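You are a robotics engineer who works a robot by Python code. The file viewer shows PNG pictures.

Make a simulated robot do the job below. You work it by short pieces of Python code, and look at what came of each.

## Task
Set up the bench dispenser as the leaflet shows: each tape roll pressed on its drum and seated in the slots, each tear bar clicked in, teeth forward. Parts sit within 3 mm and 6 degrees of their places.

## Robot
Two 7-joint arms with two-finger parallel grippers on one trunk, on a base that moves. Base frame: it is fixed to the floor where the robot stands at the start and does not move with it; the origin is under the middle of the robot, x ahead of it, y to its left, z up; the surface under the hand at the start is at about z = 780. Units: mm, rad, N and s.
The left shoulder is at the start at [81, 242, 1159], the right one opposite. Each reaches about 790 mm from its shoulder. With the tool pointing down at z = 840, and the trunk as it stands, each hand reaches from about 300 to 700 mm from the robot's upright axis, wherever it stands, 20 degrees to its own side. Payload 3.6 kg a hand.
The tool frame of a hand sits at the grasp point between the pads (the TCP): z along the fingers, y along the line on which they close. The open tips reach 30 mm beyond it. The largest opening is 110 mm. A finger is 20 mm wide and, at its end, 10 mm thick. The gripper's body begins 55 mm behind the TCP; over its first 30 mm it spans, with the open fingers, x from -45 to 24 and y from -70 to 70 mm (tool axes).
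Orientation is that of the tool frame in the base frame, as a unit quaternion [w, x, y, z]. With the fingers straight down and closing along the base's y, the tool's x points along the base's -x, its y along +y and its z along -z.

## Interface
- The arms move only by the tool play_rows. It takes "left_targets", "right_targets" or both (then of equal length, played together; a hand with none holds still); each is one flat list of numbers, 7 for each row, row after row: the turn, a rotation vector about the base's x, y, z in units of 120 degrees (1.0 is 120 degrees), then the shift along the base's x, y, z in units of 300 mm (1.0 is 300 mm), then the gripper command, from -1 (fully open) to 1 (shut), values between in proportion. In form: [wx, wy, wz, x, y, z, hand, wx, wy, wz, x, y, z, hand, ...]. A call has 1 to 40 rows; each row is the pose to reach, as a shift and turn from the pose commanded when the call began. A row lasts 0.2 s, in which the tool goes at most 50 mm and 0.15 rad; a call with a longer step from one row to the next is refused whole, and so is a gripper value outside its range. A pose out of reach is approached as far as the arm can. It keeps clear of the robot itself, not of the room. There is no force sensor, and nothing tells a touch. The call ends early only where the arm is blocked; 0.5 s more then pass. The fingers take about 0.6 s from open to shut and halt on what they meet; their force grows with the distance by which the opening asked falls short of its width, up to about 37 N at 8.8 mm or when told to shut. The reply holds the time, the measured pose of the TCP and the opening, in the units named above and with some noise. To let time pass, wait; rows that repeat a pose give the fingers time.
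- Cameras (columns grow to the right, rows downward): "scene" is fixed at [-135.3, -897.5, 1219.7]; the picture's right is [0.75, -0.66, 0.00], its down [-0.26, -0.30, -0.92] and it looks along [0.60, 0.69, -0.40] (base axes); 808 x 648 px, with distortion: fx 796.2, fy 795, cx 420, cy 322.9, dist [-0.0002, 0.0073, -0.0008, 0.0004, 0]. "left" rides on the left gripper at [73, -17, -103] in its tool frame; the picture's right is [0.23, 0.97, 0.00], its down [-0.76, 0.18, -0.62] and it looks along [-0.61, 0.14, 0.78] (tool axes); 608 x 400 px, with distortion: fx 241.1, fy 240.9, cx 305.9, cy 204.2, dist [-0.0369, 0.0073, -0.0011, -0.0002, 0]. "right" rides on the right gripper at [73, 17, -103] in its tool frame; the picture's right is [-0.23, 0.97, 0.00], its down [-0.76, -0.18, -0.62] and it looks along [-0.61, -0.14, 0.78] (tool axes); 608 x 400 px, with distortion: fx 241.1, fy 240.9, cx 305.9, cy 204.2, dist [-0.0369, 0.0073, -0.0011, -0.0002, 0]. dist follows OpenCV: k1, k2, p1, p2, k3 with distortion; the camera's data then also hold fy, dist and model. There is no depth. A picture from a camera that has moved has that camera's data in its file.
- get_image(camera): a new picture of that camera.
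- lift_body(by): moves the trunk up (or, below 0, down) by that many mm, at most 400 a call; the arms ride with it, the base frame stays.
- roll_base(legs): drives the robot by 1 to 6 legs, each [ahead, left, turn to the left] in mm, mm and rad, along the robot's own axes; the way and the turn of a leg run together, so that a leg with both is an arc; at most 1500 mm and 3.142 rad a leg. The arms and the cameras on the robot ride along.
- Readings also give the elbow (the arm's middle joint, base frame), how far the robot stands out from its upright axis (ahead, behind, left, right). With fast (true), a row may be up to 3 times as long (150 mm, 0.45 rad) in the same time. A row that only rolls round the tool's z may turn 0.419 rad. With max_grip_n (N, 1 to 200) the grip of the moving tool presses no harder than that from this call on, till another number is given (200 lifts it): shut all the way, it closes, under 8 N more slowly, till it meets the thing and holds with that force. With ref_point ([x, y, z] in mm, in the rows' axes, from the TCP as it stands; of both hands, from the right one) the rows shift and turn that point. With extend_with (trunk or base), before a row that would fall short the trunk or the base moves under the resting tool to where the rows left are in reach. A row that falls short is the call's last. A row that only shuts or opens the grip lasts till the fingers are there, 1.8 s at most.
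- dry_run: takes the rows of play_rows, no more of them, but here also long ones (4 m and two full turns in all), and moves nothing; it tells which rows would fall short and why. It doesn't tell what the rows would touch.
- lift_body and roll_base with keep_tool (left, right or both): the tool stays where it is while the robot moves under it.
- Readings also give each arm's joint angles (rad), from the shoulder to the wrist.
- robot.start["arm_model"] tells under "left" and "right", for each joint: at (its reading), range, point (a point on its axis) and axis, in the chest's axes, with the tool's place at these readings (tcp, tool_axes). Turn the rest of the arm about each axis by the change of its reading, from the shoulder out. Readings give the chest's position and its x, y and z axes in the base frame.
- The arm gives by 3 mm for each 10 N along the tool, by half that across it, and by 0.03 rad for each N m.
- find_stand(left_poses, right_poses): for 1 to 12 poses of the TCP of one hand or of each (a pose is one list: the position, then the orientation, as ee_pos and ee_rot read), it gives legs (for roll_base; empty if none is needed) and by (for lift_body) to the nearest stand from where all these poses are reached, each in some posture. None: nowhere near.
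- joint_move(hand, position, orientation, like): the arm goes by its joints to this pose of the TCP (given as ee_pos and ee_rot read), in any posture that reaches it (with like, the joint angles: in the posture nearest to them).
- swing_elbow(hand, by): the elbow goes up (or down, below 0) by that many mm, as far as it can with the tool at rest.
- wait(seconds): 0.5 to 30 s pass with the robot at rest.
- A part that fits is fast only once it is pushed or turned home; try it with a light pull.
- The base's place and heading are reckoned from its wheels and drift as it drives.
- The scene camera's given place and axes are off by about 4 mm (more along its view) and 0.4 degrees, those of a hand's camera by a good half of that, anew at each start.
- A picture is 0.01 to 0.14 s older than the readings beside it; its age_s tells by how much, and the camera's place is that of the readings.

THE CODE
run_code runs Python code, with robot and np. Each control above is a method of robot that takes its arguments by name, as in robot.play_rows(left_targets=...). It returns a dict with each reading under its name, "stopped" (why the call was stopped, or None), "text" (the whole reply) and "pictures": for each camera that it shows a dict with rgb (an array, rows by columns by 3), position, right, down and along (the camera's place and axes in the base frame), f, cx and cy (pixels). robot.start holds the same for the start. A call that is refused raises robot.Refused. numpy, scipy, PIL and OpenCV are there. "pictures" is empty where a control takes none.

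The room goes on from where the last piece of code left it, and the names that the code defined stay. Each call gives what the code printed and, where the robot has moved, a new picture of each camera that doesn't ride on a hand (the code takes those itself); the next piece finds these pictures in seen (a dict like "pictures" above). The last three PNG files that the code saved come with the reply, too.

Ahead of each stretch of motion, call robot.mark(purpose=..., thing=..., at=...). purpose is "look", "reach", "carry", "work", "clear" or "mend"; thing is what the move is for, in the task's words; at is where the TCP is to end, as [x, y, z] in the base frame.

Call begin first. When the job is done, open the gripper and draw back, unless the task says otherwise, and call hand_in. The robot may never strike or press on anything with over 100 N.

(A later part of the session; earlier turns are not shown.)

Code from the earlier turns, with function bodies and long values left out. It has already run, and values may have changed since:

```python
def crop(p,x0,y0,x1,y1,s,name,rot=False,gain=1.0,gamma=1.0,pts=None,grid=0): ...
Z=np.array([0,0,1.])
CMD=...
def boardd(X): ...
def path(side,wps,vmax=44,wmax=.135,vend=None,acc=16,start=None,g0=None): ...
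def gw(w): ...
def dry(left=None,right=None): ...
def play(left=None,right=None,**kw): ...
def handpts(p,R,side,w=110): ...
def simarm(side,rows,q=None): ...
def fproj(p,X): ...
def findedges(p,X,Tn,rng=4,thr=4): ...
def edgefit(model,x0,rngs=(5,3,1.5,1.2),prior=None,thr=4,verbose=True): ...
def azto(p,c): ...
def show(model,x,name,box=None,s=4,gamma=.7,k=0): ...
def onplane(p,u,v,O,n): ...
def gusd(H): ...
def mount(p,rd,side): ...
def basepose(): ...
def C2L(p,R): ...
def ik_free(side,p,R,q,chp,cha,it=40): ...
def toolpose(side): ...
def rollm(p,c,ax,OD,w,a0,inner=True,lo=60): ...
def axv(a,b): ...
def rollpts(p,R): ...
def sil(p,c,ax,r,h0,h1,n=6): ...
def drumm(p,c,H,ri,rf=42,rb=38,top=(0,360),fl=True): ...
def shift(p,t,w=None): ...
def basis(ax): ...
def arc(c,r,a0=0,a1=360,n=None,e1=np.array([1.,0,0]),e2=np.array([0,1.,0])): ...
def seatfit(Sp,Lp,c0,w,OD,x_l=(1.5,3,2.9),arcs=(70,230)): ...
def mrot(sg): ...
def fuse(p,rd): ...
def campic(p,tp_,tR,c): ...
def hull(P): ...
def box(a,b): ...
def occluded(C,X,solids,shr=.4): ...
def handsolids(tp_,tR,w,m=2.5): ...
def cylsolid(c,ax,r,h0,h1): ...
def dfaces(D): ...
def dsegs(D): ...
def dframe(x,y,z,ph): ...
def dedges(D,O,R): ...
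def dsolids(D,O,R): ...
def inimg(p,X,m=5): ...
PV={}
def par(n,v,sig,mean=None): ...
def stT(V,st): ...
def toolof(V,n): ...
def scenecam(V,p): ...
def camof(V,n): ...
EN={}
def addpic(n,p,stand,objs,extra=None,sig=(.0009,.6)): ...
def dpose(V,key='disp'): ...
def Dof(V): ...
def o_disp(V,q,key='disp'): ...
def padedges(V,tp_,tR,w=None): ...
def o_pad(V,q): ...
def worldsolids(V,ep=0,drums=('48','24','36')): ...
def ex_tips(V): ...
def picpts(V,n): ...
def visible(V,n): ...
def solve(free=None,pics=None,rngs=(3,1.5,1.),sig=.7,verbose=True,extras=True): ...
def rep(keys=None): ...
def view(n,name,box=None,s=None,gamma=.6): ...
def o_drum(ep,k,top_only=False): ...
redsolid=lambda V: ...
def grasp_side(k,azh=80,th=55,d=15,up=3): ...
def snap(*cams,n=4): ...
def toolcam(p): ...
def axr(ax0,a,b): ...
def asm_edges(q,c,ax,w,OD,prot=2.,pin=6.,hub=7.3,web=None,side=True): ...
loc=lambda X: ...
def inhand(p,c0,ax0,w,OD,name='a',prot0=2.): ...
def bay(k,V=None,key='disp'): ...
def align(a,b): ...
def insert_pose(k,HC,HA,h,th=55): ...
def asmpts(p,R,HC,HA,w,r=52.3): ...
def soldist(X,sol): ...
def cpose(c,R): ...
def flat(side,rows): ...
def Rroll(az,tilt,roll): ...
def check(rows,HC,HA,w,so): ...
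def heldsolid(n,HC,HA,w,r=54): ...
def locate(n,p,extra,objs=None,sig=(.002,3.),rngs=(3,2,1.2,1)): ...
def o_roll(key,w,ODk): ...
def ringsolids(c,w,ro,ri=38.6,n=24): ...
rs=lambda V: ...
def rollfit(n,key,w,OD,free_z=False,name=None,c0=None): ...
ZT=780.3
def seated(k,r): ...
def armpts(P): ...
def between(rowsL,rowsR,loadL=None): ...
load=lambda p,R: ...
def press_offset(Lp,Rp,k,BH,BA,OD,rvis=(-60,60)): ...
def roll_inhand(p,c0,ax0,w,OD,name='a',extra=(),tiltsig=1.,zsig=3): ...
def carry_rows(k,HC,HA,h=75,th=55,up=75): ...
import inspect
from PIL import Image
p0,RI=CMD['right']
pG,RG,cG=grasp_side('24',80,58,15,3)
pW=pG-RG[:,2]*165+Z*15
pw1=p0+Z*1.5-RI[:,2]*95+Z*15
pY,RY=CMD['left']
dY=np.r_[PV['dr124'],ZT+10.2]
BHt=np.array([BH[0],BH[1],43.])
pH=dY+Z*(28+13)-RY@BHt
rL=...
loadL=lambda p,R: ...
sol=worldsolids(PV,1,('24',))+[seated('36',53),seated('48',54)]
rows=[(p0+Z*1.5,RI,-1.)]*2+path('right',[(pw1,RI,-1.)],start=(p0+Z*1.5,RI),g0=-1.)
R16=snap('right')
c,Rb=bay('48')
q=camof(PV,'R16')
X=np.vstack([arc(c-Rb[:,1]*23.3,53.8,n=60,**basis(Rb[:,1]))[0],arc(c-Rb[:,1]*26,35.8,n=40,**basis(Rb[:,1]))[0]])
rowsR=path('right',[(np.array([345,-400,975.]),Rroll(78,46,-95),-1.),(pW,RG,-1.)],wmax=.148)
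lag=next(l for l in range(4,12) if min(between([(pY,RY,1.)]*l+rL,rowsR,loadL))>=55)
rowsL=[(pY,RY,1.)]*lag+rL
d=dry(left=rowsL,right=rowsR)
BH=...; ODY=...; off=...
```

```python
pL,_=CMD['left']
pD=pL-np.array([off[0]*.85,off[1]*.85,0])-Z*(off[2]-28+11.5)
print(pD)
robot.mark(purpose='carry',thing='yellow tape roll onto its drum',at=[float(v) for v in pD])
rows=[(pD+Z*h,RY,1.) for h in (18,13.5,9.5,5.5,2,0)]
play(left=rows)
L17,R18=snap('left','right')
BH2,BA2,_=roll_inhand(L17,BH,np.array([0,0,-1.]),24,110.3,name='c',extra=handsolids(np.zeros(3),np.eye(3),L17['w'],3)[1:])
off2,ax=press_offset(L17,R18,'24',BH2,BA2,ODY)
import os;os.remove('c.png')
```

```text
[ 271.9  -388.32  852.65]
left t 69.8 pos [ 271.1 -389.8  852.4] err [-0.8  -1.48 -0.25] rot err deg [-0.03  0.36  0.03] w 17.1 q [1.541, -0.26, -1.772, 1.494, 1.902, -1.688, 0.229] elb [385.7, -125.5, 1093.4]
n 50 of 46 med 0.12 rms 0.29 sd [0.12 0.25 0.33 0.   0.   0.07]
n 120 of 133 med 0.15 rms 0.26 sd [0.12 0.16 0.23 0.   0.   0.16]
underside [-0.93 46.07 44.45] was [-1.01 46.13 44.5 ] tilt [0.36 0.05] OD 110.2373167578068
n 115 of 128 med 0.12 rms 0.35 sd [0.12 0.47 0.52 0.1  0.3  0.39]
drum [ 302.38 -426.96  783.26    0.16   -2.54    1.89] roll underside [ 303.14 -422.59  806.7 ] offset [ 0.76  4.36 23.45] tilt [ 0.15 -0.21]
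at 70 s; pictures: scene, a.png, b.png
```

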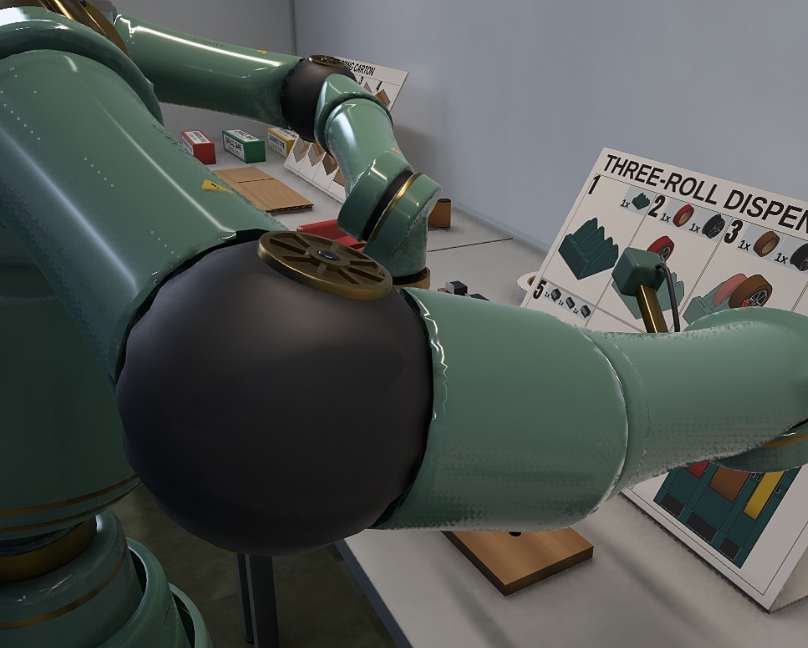

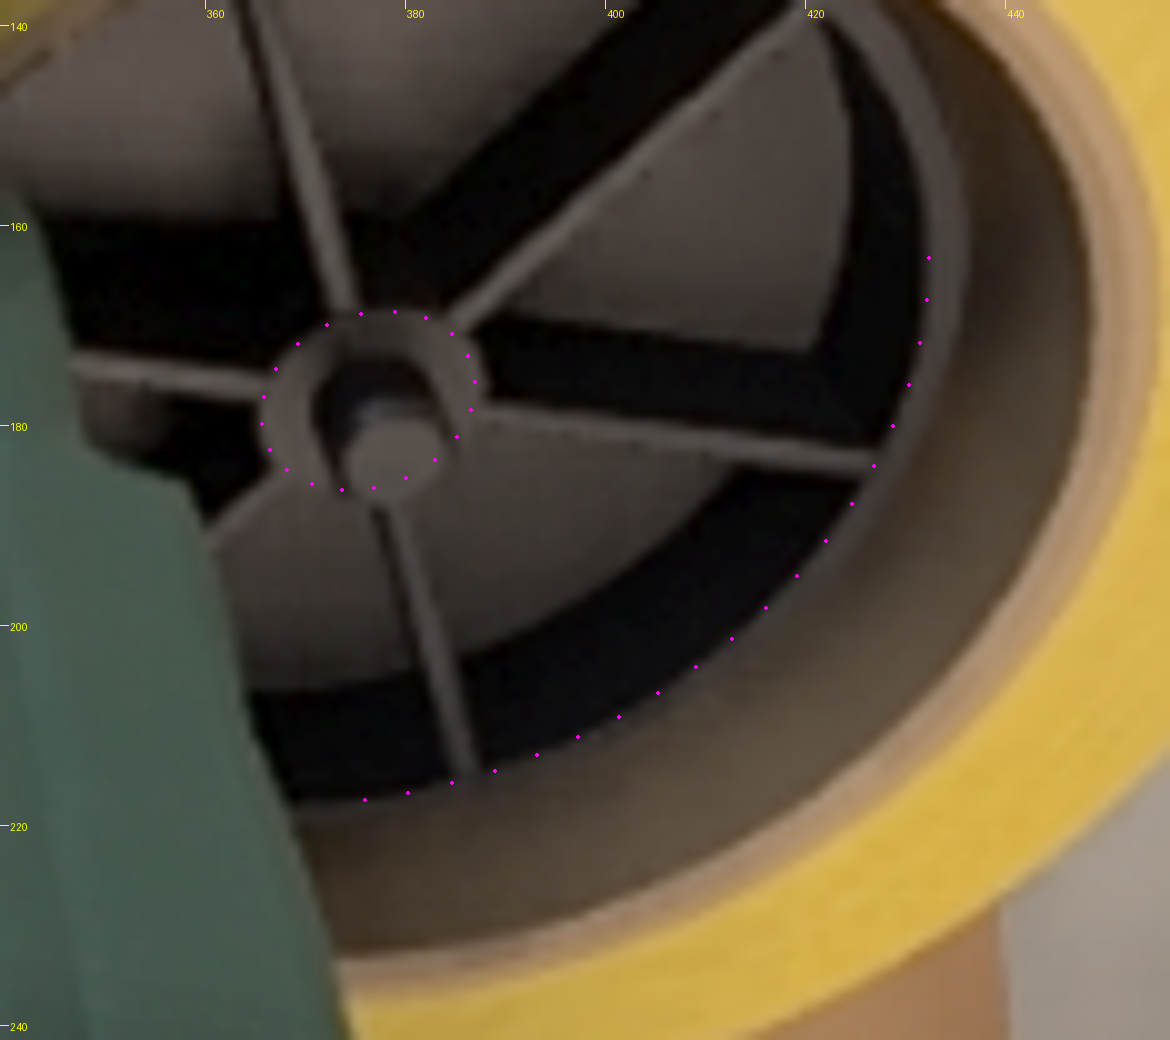

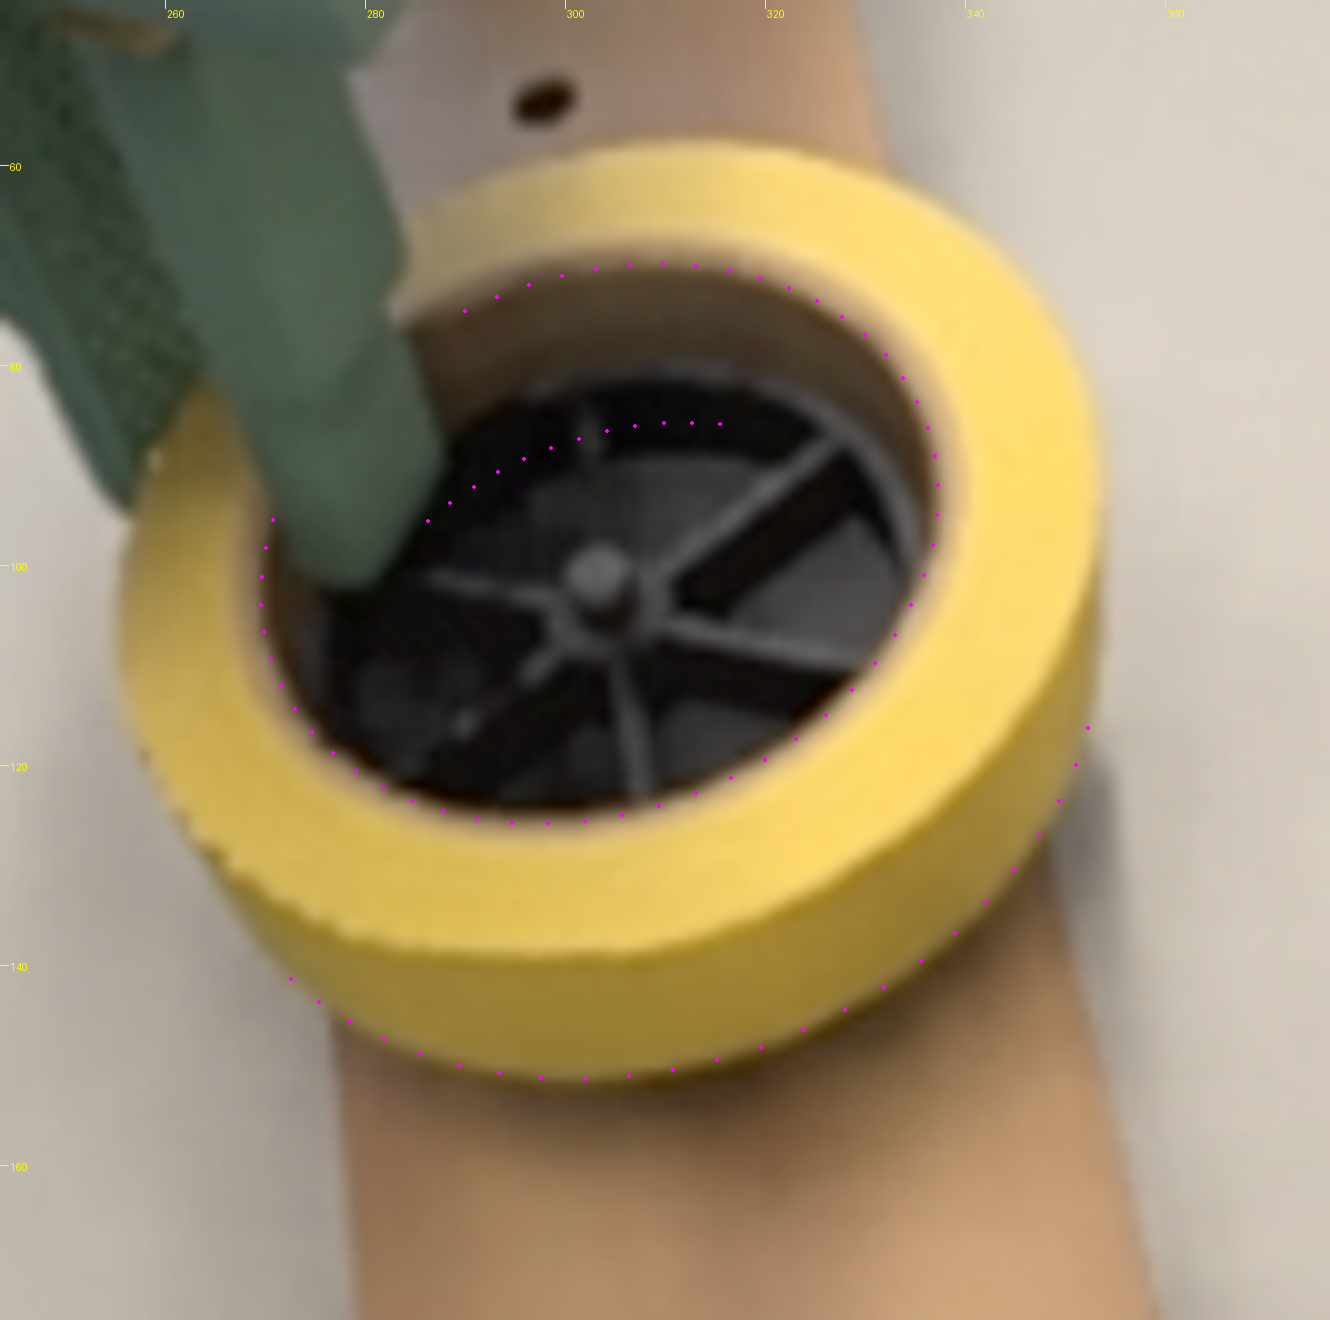

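```python
cT=pD+RY@np.array([BH2[0],BH2[1],0]);cT[2]=867
print(cT)
robot.mark(purpose='reach',thing='yellow tape roll on its drum',at=[float(v) for v in cT])
rows=[(pD,RY,gw(28))]+path('left',[(pD+Z*16,RY,gw(30)),(cT,RY,gw(86))],g0=gw(28),vmax=22,acc=12)
print([(np.round(r[0],1),round(r[2],2)) for r in rows])
print(min(between(rows,[(pW,RG,-1.)])))
play(left=rows)
L18,R19=snap('left','right')
crop(L18,170,40,450,260,5,'a',gamma=.7);crop(R19,230,20,380,170,8,'b',gamma=.7)
```

```text
[ 303.82 -421.55  867.  ]
[(array([ 271.9, -388.3,  852.7]), 0.49), (array([ 271.9, -388.3,  863.4]), 0.47), (array([ 282.9, -399.8,  868.1]), 0.1), (array([ 296.4, -413.8,  867.4]), -0.33), (array([ 303.8, -421.6,  867. ]), -0.56)]
49
left t 71.5 pos [ 303.5 -424.1  865.8] err [-0.32 -2.55 -1.2 ] rot err deg [ 0.02  0.26 -0.08] w 85.9 q [1.546, -0.332, -1.717, 1.267, 1.95, -1.726, 0.079] elb [370.6, -145.9, 1100.2]
at 72 s; pictures: scene, a.png, b.png
```

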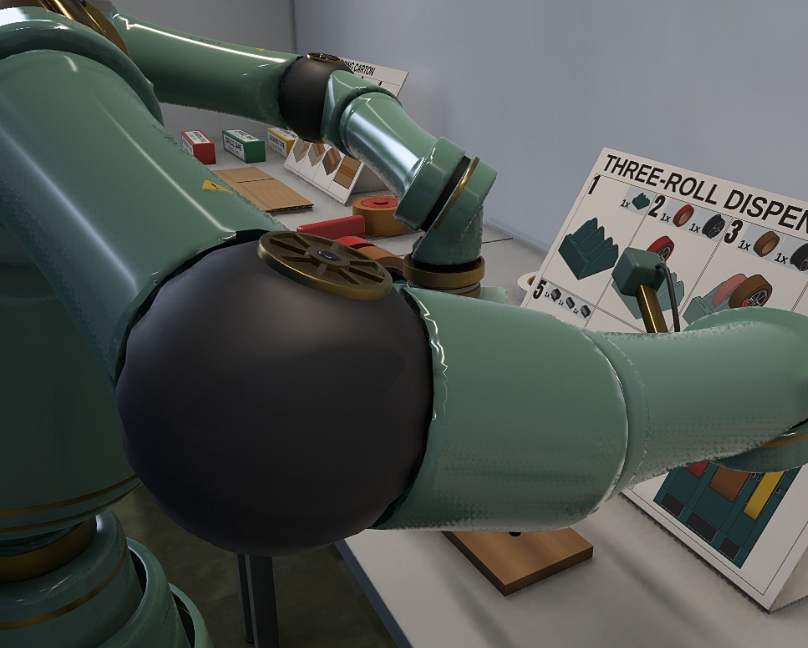

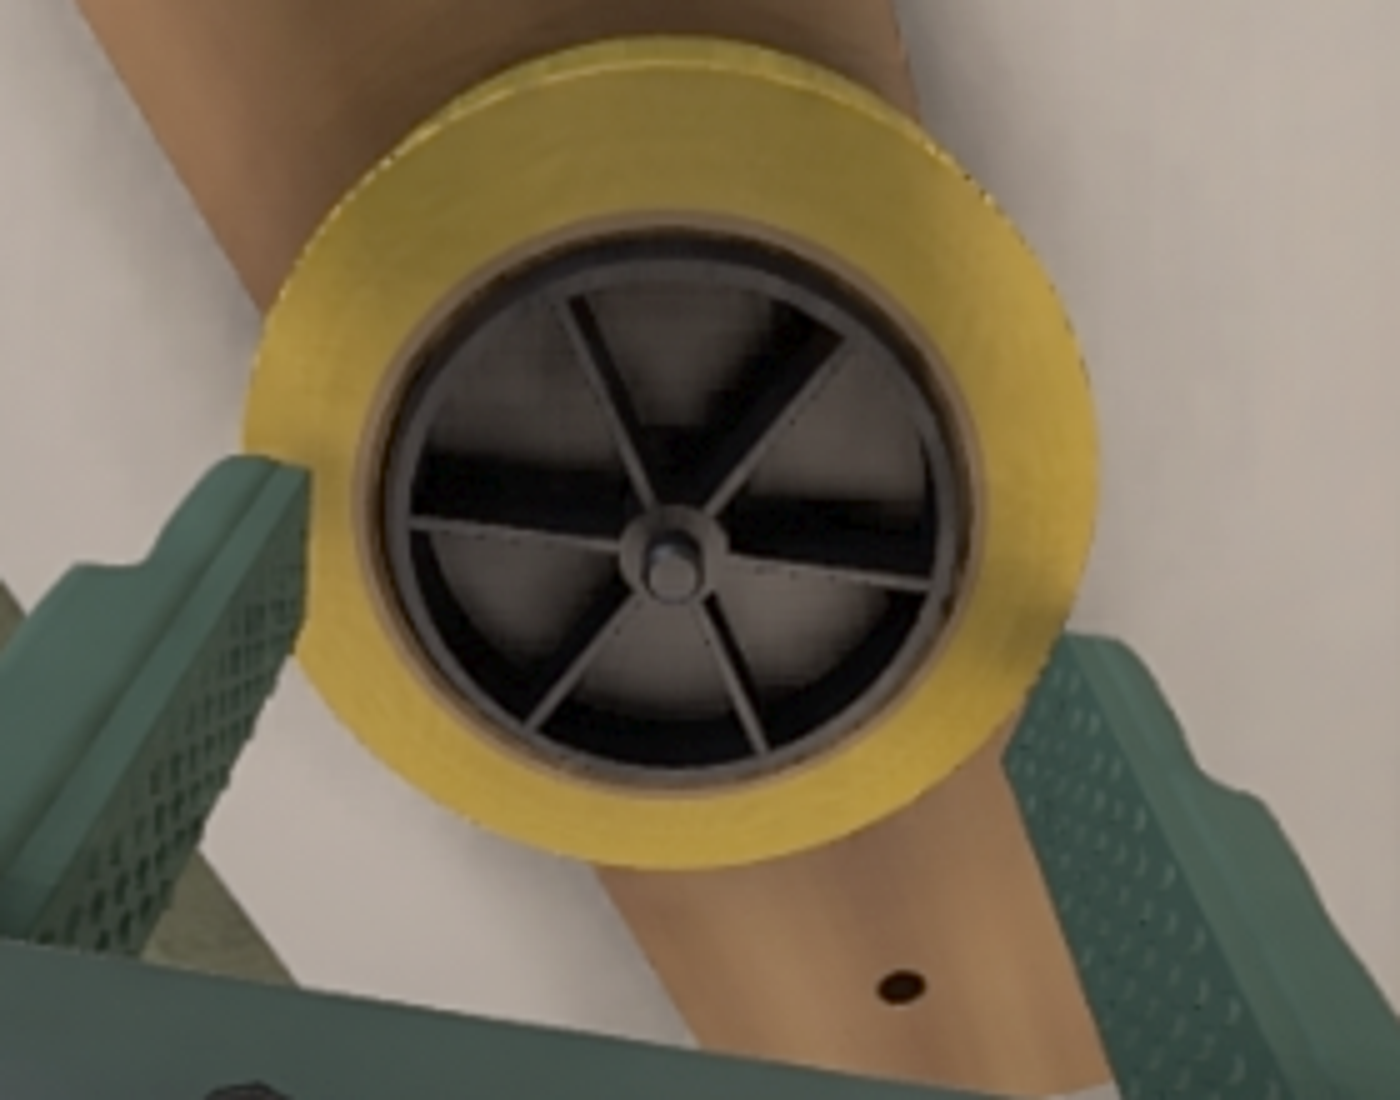

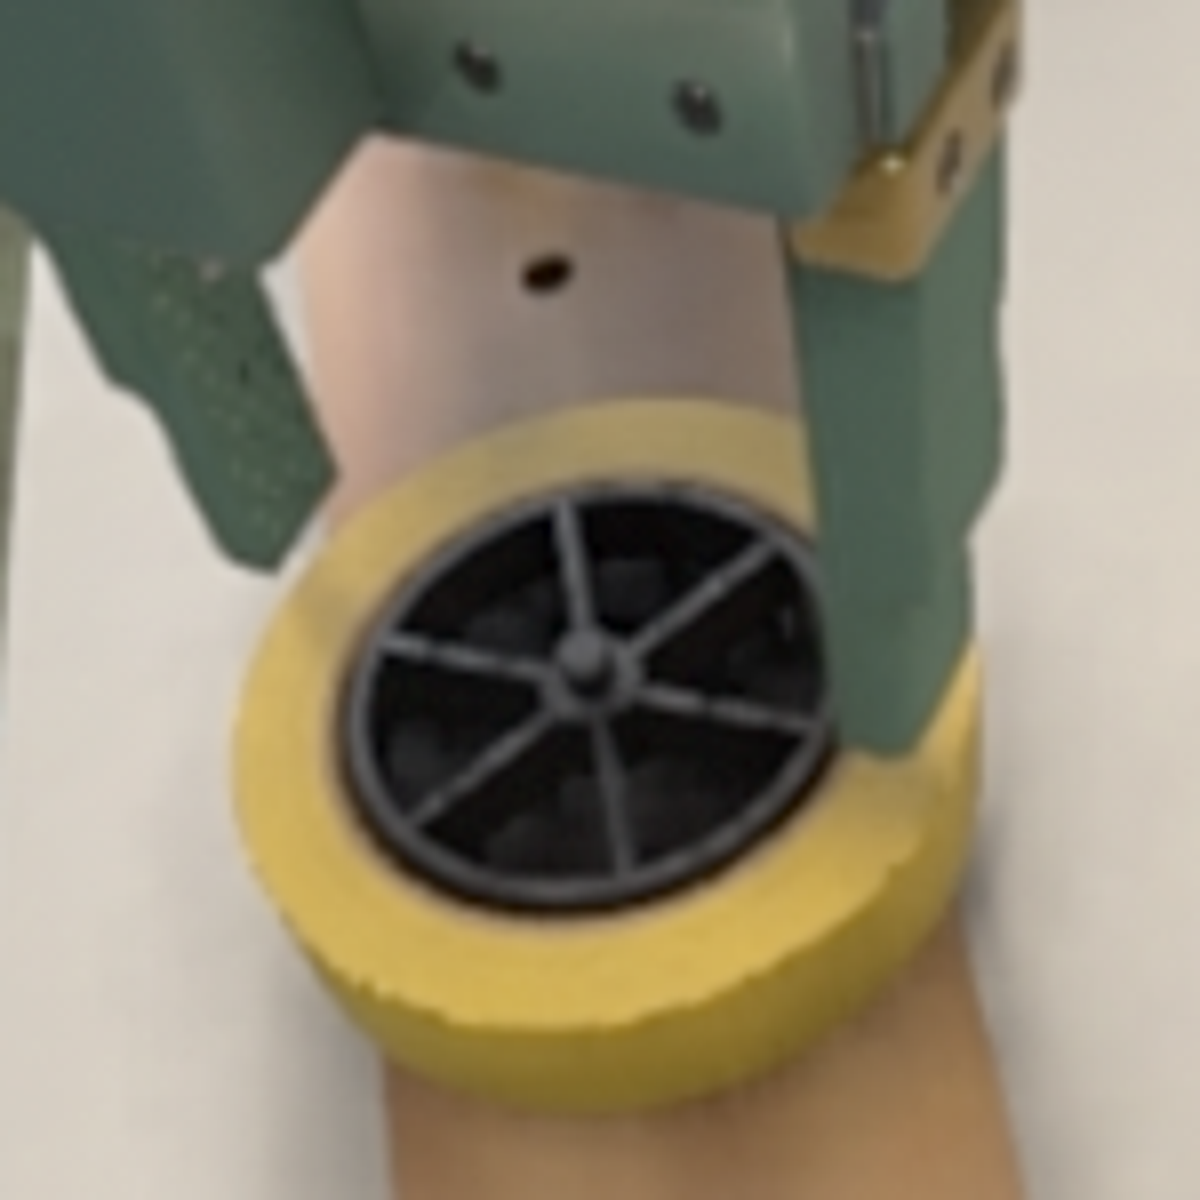

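```python
cL,aL=inhand(L18,np.array([0,-1,867-804.8]),np.array([0,0,-1.]),24,110.3,'a',prot0=1.)
print(L18['tp']+L18['tR']@cL)
cw=np.r_[PV['dr124'],804.8]
c0=R19['tR'].T@(cw-R19['tp']);a0=R19['tR'].T@Z
cR,aR=inhand(R19,c0,a0,24,110.3,'b',prot0=1.)
print(R19['tp']+R19['tR']@cR, R19['tR']@aR, R19['tp']-pW)
```

```text
n 51 of 58 med 0.15 rms 0.41 sd [0.21 0.1  0.26]
n 208 of 222 med 0.21 rms 0.34 sd [0.11 0.05 0.23 0.   0.   0.18 0.19 0.38 0.11 0.28]
centre [-0.33 -1.64 61.65] stage1 [-0.24 -1.7  61.28] was [ 0.  -1.  62.2] tilt [-0.31  0.12] OD,prot,pin,hub,web [110.4    1.48   4.15   6.94   0.47]
[ 302.15 -422.54  803.94]
n 51 of 58 med 0.22 rms 0.46 sd [0.29 0.29 1.46]
n 171 of 222 med 0.12 rms 0.43 sd [0.3  0.11 0.85 0.   0.   0.37 0.26 0.36 0.19 0.29]
centre [-16.6   -2.24 193.96] stage1 [-14.63  -2.18 189.99] was [-14.31  -0.23 188.69] tilt [0.27 0.4 ] OD,prot,pin,hub,web [113.23   2.7    5.9    7.14   1.95]
[ 301.56 -418.02  800.05] [ 0.01 -0.01  1.  ] [-0.1   0.56 -0.52]
at 72 s; pictures: a.png, b.png
```

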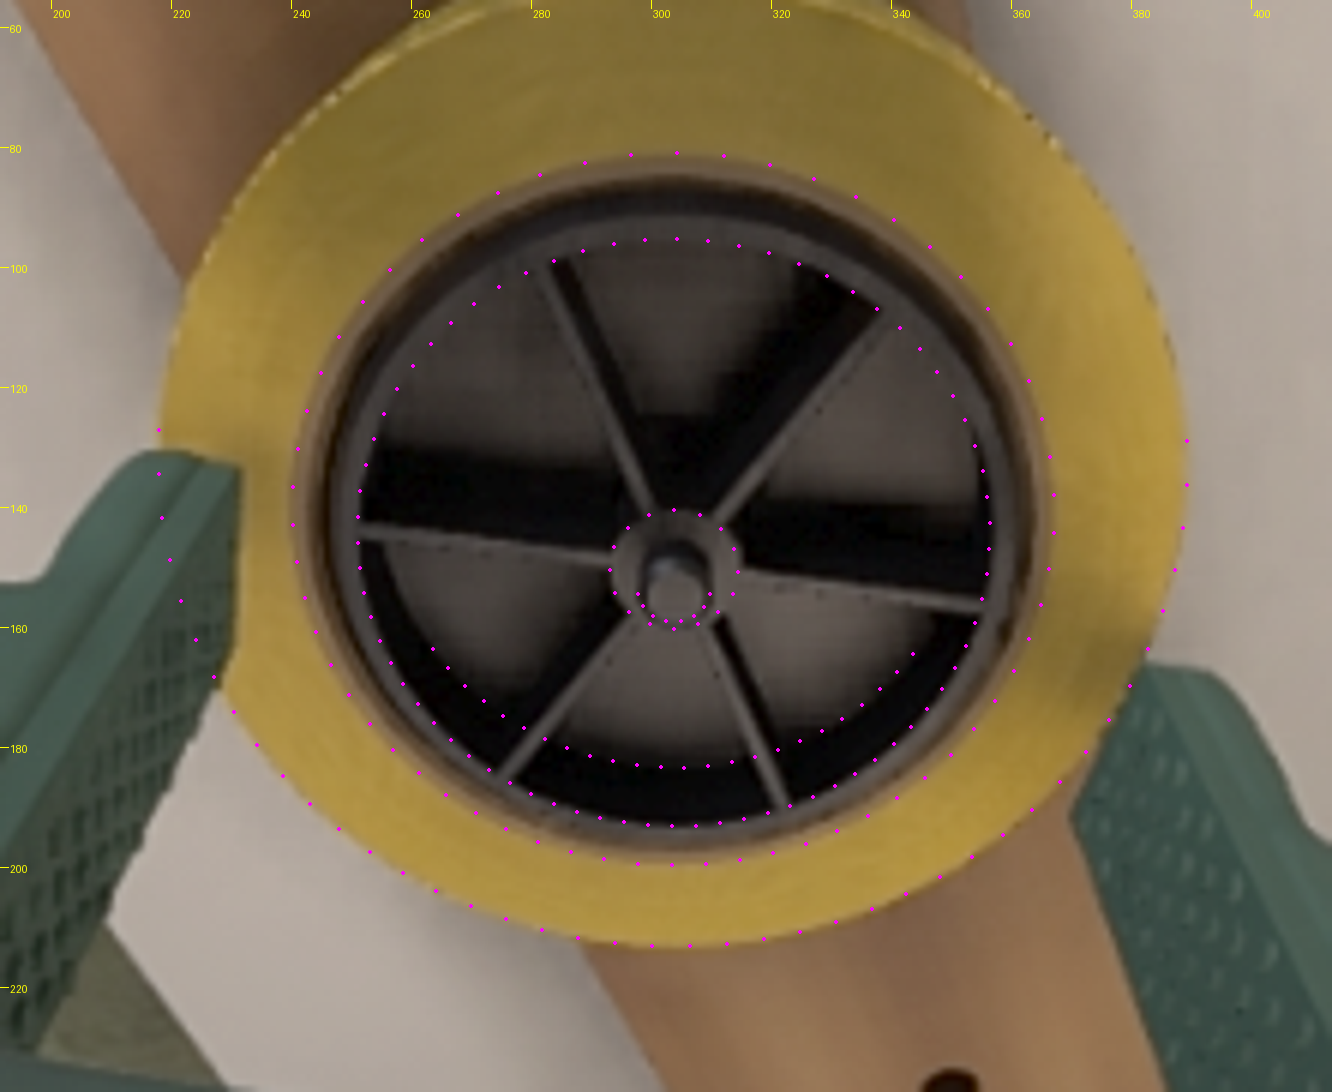

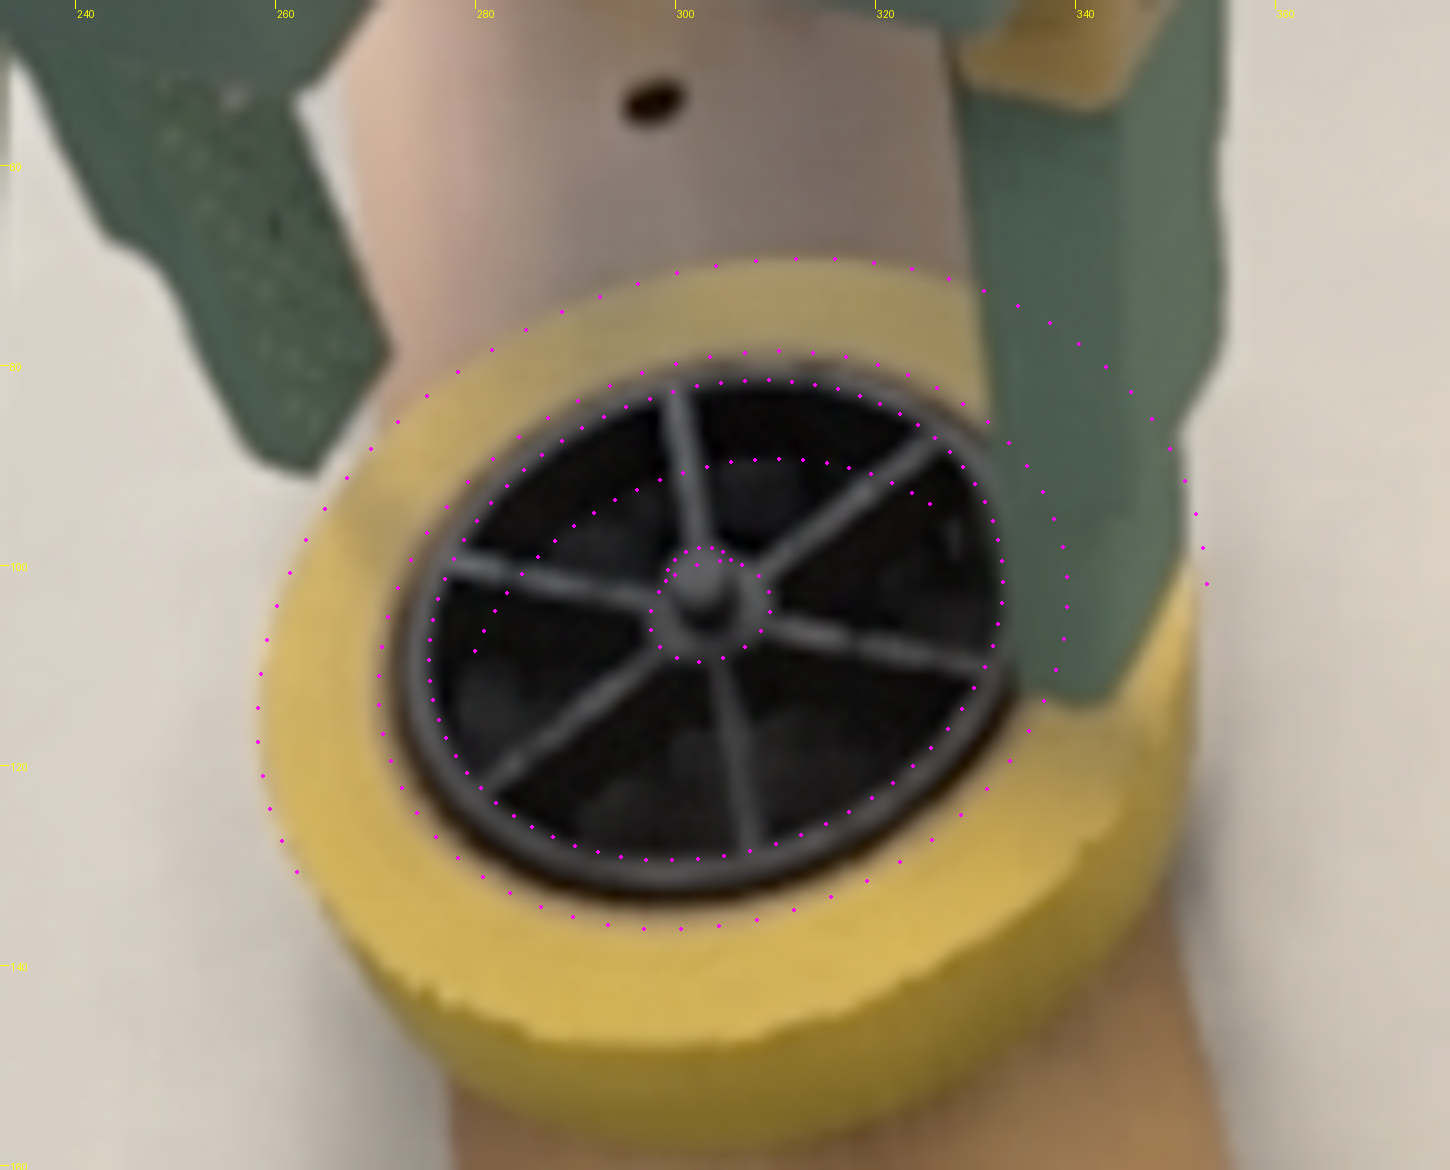

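```python
pP=cT+RY@np.array([cL[0],cL[1],0])*.8;pP[2]=839.5
robot.mark(purpose='work',thing='yellow tape roll on its drum',at=[float(v) for v in pP])
g=gw(86)
rows=[(np.r_[pP[:2],z],RY,g) for z in (859,852,847.5,844,841.3,839.5)]
play(left=rows)
L19,R20=snap('left','right')
cL2,aL2=inhand(L19,np.array([0,0,42.]),np.array([0,0,-1.]),24,110.3,'a',prot0=2.)
crop(R20,230,20,380,170,8,'b',gamma=.7)
```

```text
left t 72.9 pos [ 301.8 -422.7  846.9] err [-0.91 -1.89  7.4 ] rot err deg [-0.3   0.12 -0.23] w 85.9 q [1.506, -0.335, -1.74, 1.25, 1.902, -1.696, 0.059] elb [367.2, -146.4, 1085.6]
n 54 of 58 med 0.14 rms 0.35 sd [0.21 0.08 0.22]
n 207 of 222 med 0.15 rms 0.25 sd [0.09 0.04 0.17 0.   0.   0.17 0.13 0.25 0.09 0.19]
centre [ 0.09 -0.01 43.17] stage1 [ 0.59 -0.27 42.58] was [ 0.  0. 42.] tilt [-0.16  0.33] OD,prot,pin,hub,web [110.42   1.74   5.66   7.06   0.53]
at 73 s; pictures: scene, a.png, b.png
```

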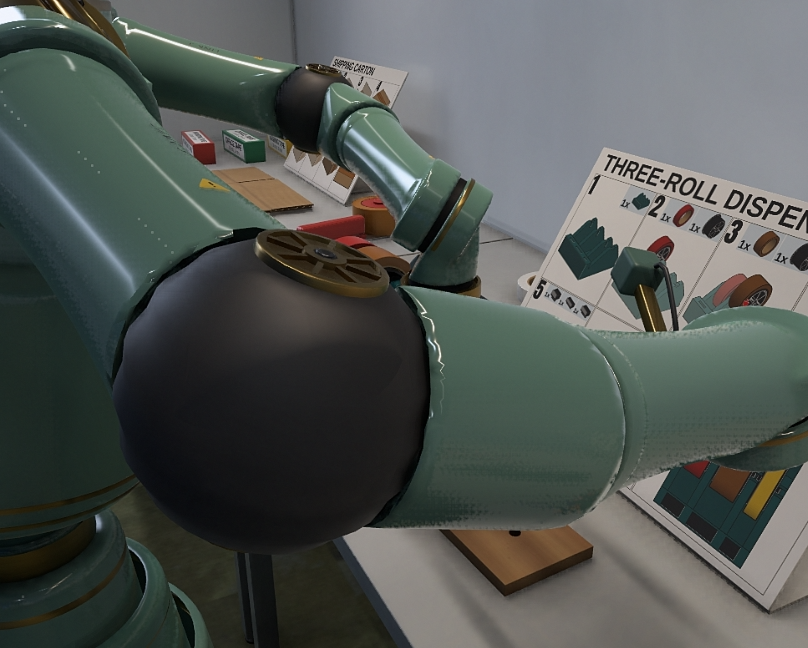

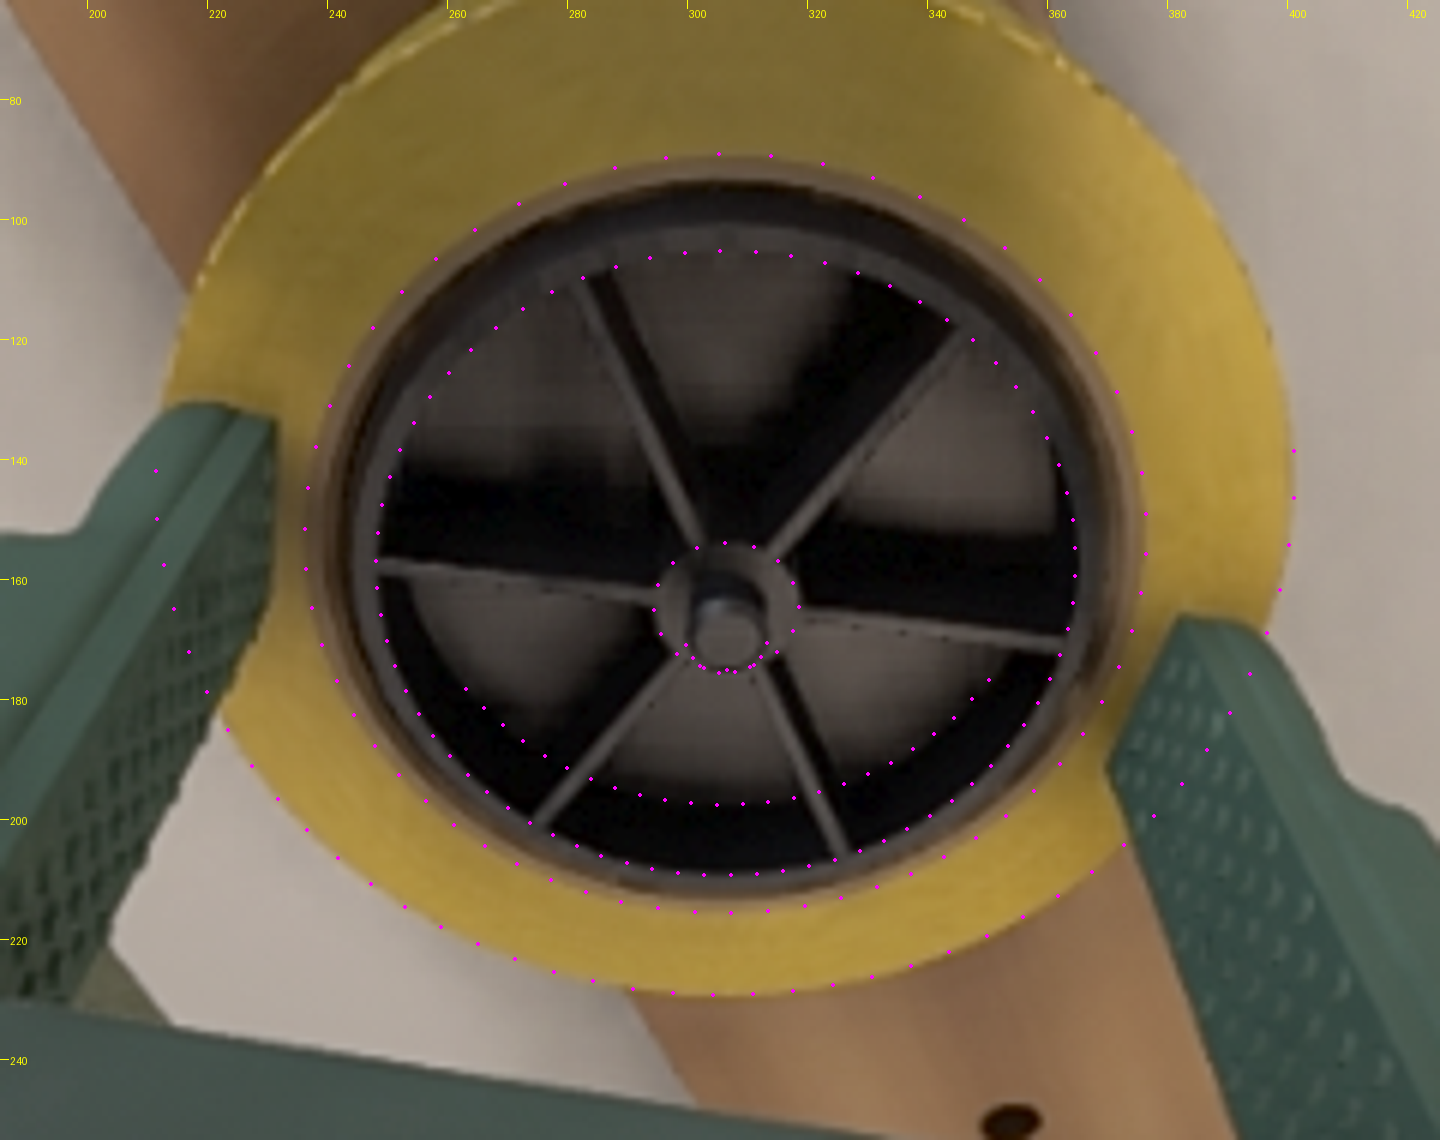

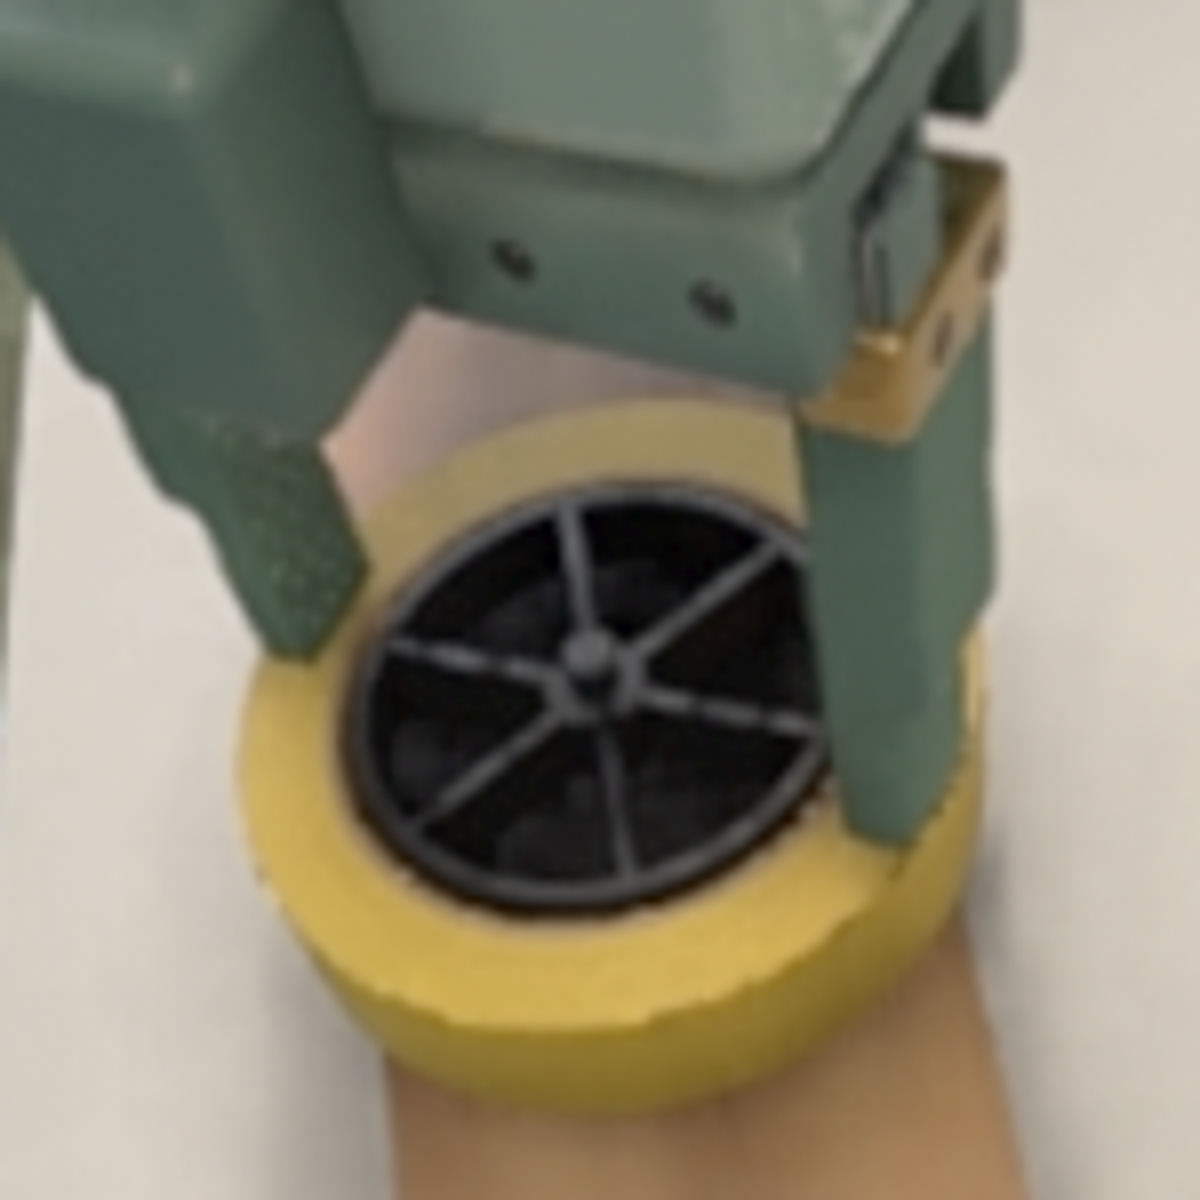

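```python
print([k for k in EN] if isinstance(EN,dict) else len(EN))
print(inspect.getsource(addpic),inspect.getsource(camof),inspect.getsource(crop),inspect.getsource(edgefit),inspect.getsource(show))
bars0=np.array([[595,-245,810],[612,-170,810],[630,-100,810.]])
for n in EN:
    q=camof(PV,n);u=fproj(q,bars0);d=(bars0-q['position'])@q['along']
    print(n,np.round(q['position']),np.round(u).tolist(),np.round(d))
```

```text
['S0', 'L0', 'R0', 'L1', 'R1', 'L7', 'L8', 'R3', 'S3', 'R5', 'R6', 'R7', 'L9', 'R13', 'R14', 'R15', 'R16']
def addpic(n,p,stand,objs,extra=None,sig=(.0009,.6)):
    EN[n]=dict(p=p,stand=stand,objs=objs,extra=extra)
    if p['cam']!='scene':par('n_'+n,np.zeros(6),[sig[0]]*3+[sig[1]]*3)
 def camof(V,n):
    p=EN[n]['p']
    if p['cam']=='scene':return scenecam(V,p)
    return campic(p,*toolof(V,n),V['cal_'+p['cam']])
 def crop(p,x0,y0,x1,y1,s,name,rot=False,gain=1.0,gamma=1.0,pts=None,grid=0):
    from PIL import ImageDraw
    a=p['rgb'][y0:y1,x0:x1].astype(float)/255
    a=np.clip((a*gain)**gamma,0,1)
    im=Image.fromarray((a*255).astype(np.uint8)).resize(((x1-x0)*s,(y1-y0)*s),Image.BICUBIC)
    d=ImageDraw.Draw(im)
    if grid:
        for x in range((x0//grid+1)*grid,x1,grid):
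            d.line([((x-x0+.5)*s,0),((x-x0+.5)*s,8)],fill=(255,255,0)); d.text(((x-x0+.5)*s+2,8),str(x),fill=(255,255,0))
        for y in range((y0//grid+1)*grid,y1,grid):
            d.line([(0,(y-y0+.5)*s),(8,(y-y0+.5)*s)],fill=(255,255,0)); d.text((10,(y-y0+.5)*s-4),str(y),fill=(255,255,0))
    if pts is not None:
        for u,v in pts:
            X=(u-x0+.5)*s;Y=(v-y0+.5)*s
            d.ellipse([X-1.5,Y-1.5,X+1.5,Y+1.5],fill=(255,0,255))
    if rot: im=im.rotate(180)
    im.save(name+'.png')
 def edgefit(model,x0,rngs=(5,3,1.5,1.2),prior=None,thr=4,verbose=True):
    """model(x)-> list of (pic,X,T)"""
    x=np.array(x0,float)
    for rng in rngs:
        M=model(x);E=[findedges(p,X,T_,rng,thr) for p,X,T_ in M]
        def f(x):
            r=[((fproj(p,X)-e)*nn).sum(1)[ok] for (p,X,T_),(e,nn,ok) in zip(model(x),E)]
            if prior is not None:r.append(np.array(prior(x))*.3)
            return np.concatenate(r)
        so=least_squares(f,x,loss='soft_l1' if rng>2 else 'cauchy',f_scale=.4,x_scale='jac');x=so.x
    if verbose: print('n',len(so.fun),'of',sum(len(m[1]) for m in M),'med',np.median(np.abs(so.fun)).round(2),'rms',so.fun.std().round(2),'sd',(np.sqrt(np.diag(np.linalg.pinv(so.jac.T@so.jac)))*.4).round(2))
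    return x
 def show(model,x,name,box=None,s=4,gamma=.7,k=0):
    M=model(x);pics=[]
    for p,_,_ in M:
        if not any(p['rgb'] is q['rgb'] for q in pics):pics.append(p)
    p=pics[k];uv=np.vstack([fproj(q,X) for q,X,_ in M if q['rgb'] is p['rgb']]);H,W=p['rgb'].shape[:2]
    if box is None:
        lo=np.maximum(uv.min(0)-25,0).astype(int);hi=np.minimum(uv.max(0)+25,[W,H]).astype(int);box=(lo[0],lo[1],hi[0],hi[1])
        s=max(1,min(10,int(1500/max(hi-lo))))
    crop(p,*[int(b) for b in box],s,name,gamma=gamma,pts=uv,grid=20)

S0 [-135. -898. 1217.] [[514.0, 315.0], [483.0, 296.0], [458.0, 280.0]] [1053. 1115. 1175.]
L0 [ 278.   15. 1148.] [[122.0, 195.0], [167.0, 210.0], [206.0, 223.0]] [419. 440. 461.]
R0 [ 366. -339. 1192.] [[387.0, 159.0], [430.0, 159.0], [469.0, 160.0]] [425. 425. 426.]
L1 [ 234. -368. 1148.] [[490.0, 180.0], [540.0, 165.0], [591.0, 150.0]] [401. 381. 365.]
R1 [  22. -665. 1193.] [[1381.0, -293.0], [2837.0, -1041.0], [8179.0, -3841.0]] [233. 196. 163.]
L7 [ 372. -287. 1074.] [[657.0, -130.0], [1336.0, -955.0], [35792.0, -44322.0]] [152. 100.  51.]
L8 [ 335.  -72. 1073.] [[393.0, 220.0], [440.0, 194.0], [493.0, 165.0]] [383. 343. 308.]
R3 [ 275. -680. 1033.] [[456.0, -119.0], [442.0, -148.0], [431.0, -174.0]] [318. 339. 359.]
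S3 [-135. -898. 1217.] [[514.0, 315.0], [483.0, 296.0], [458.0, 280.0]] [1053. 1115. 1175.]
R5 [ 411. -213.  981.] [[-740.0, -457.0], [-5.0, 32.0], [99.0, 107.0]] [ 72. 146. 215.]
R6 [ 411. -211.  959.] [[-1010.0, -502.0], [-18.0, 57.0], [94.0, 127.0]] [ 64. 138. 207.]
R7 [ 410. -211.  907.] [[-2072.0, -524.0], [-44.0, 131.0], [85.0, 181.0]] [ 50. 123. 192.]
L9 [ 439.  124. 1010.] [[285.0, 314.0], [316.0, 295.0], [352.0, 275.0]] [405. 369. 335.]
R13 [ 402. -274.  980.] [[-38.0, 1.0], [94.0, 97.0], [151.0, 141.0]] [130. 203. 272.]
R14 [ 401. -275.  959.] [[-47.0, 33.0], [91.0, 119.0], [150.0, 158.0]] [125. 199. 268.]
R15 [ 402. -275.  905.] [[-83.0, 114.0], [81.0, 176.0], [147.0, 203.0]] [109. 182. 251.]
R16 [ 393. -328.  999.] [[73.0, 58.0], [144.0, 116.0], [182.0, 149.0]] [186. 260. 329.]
at 73 s; pictures: none, as the robot has not moved
```

```python
def tile(items,name,cols=2):
    ims=[]
    for p,b,s,*r in items:
        crop(p,*b,s,'_t',gamma=r[1] if len(r)>1 else .6,grid=10,pts=r[0] if r else None);ims.append(Image.open('_t.png').copy())
    os.remove('_t.png')
    W=max(i.width for i in ims);H=max(i.height for i in ims);n=len(ims);rows=(n+cols-1)//cols
    o=Image.new('RGB',(W*cols,H*rows))
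    for i,im in enumerate(ims):o.paste(im,((i%cols)*W,(i//cols)*H))
    o.save(name+'.png')
P_=lambda n:EN[n]['p']
tile([(P_('R5'),(0,0,150,150),5),(P_('R7'),(0,90,150,240),5),(P_('R13'),(30,40,180,190),5),(P_('R15'),(30,110,180,260),5)],'a')
tile([(P_('R16'),(40,25,220,185),8)],'b',1)
tile([(P_('R0'),(360,130,500,190),10),(P_('L8'),(370,145,520,245),9)],'c',1)
```

```text
at 73 s; pictures: a.png, b.png, c.png
```

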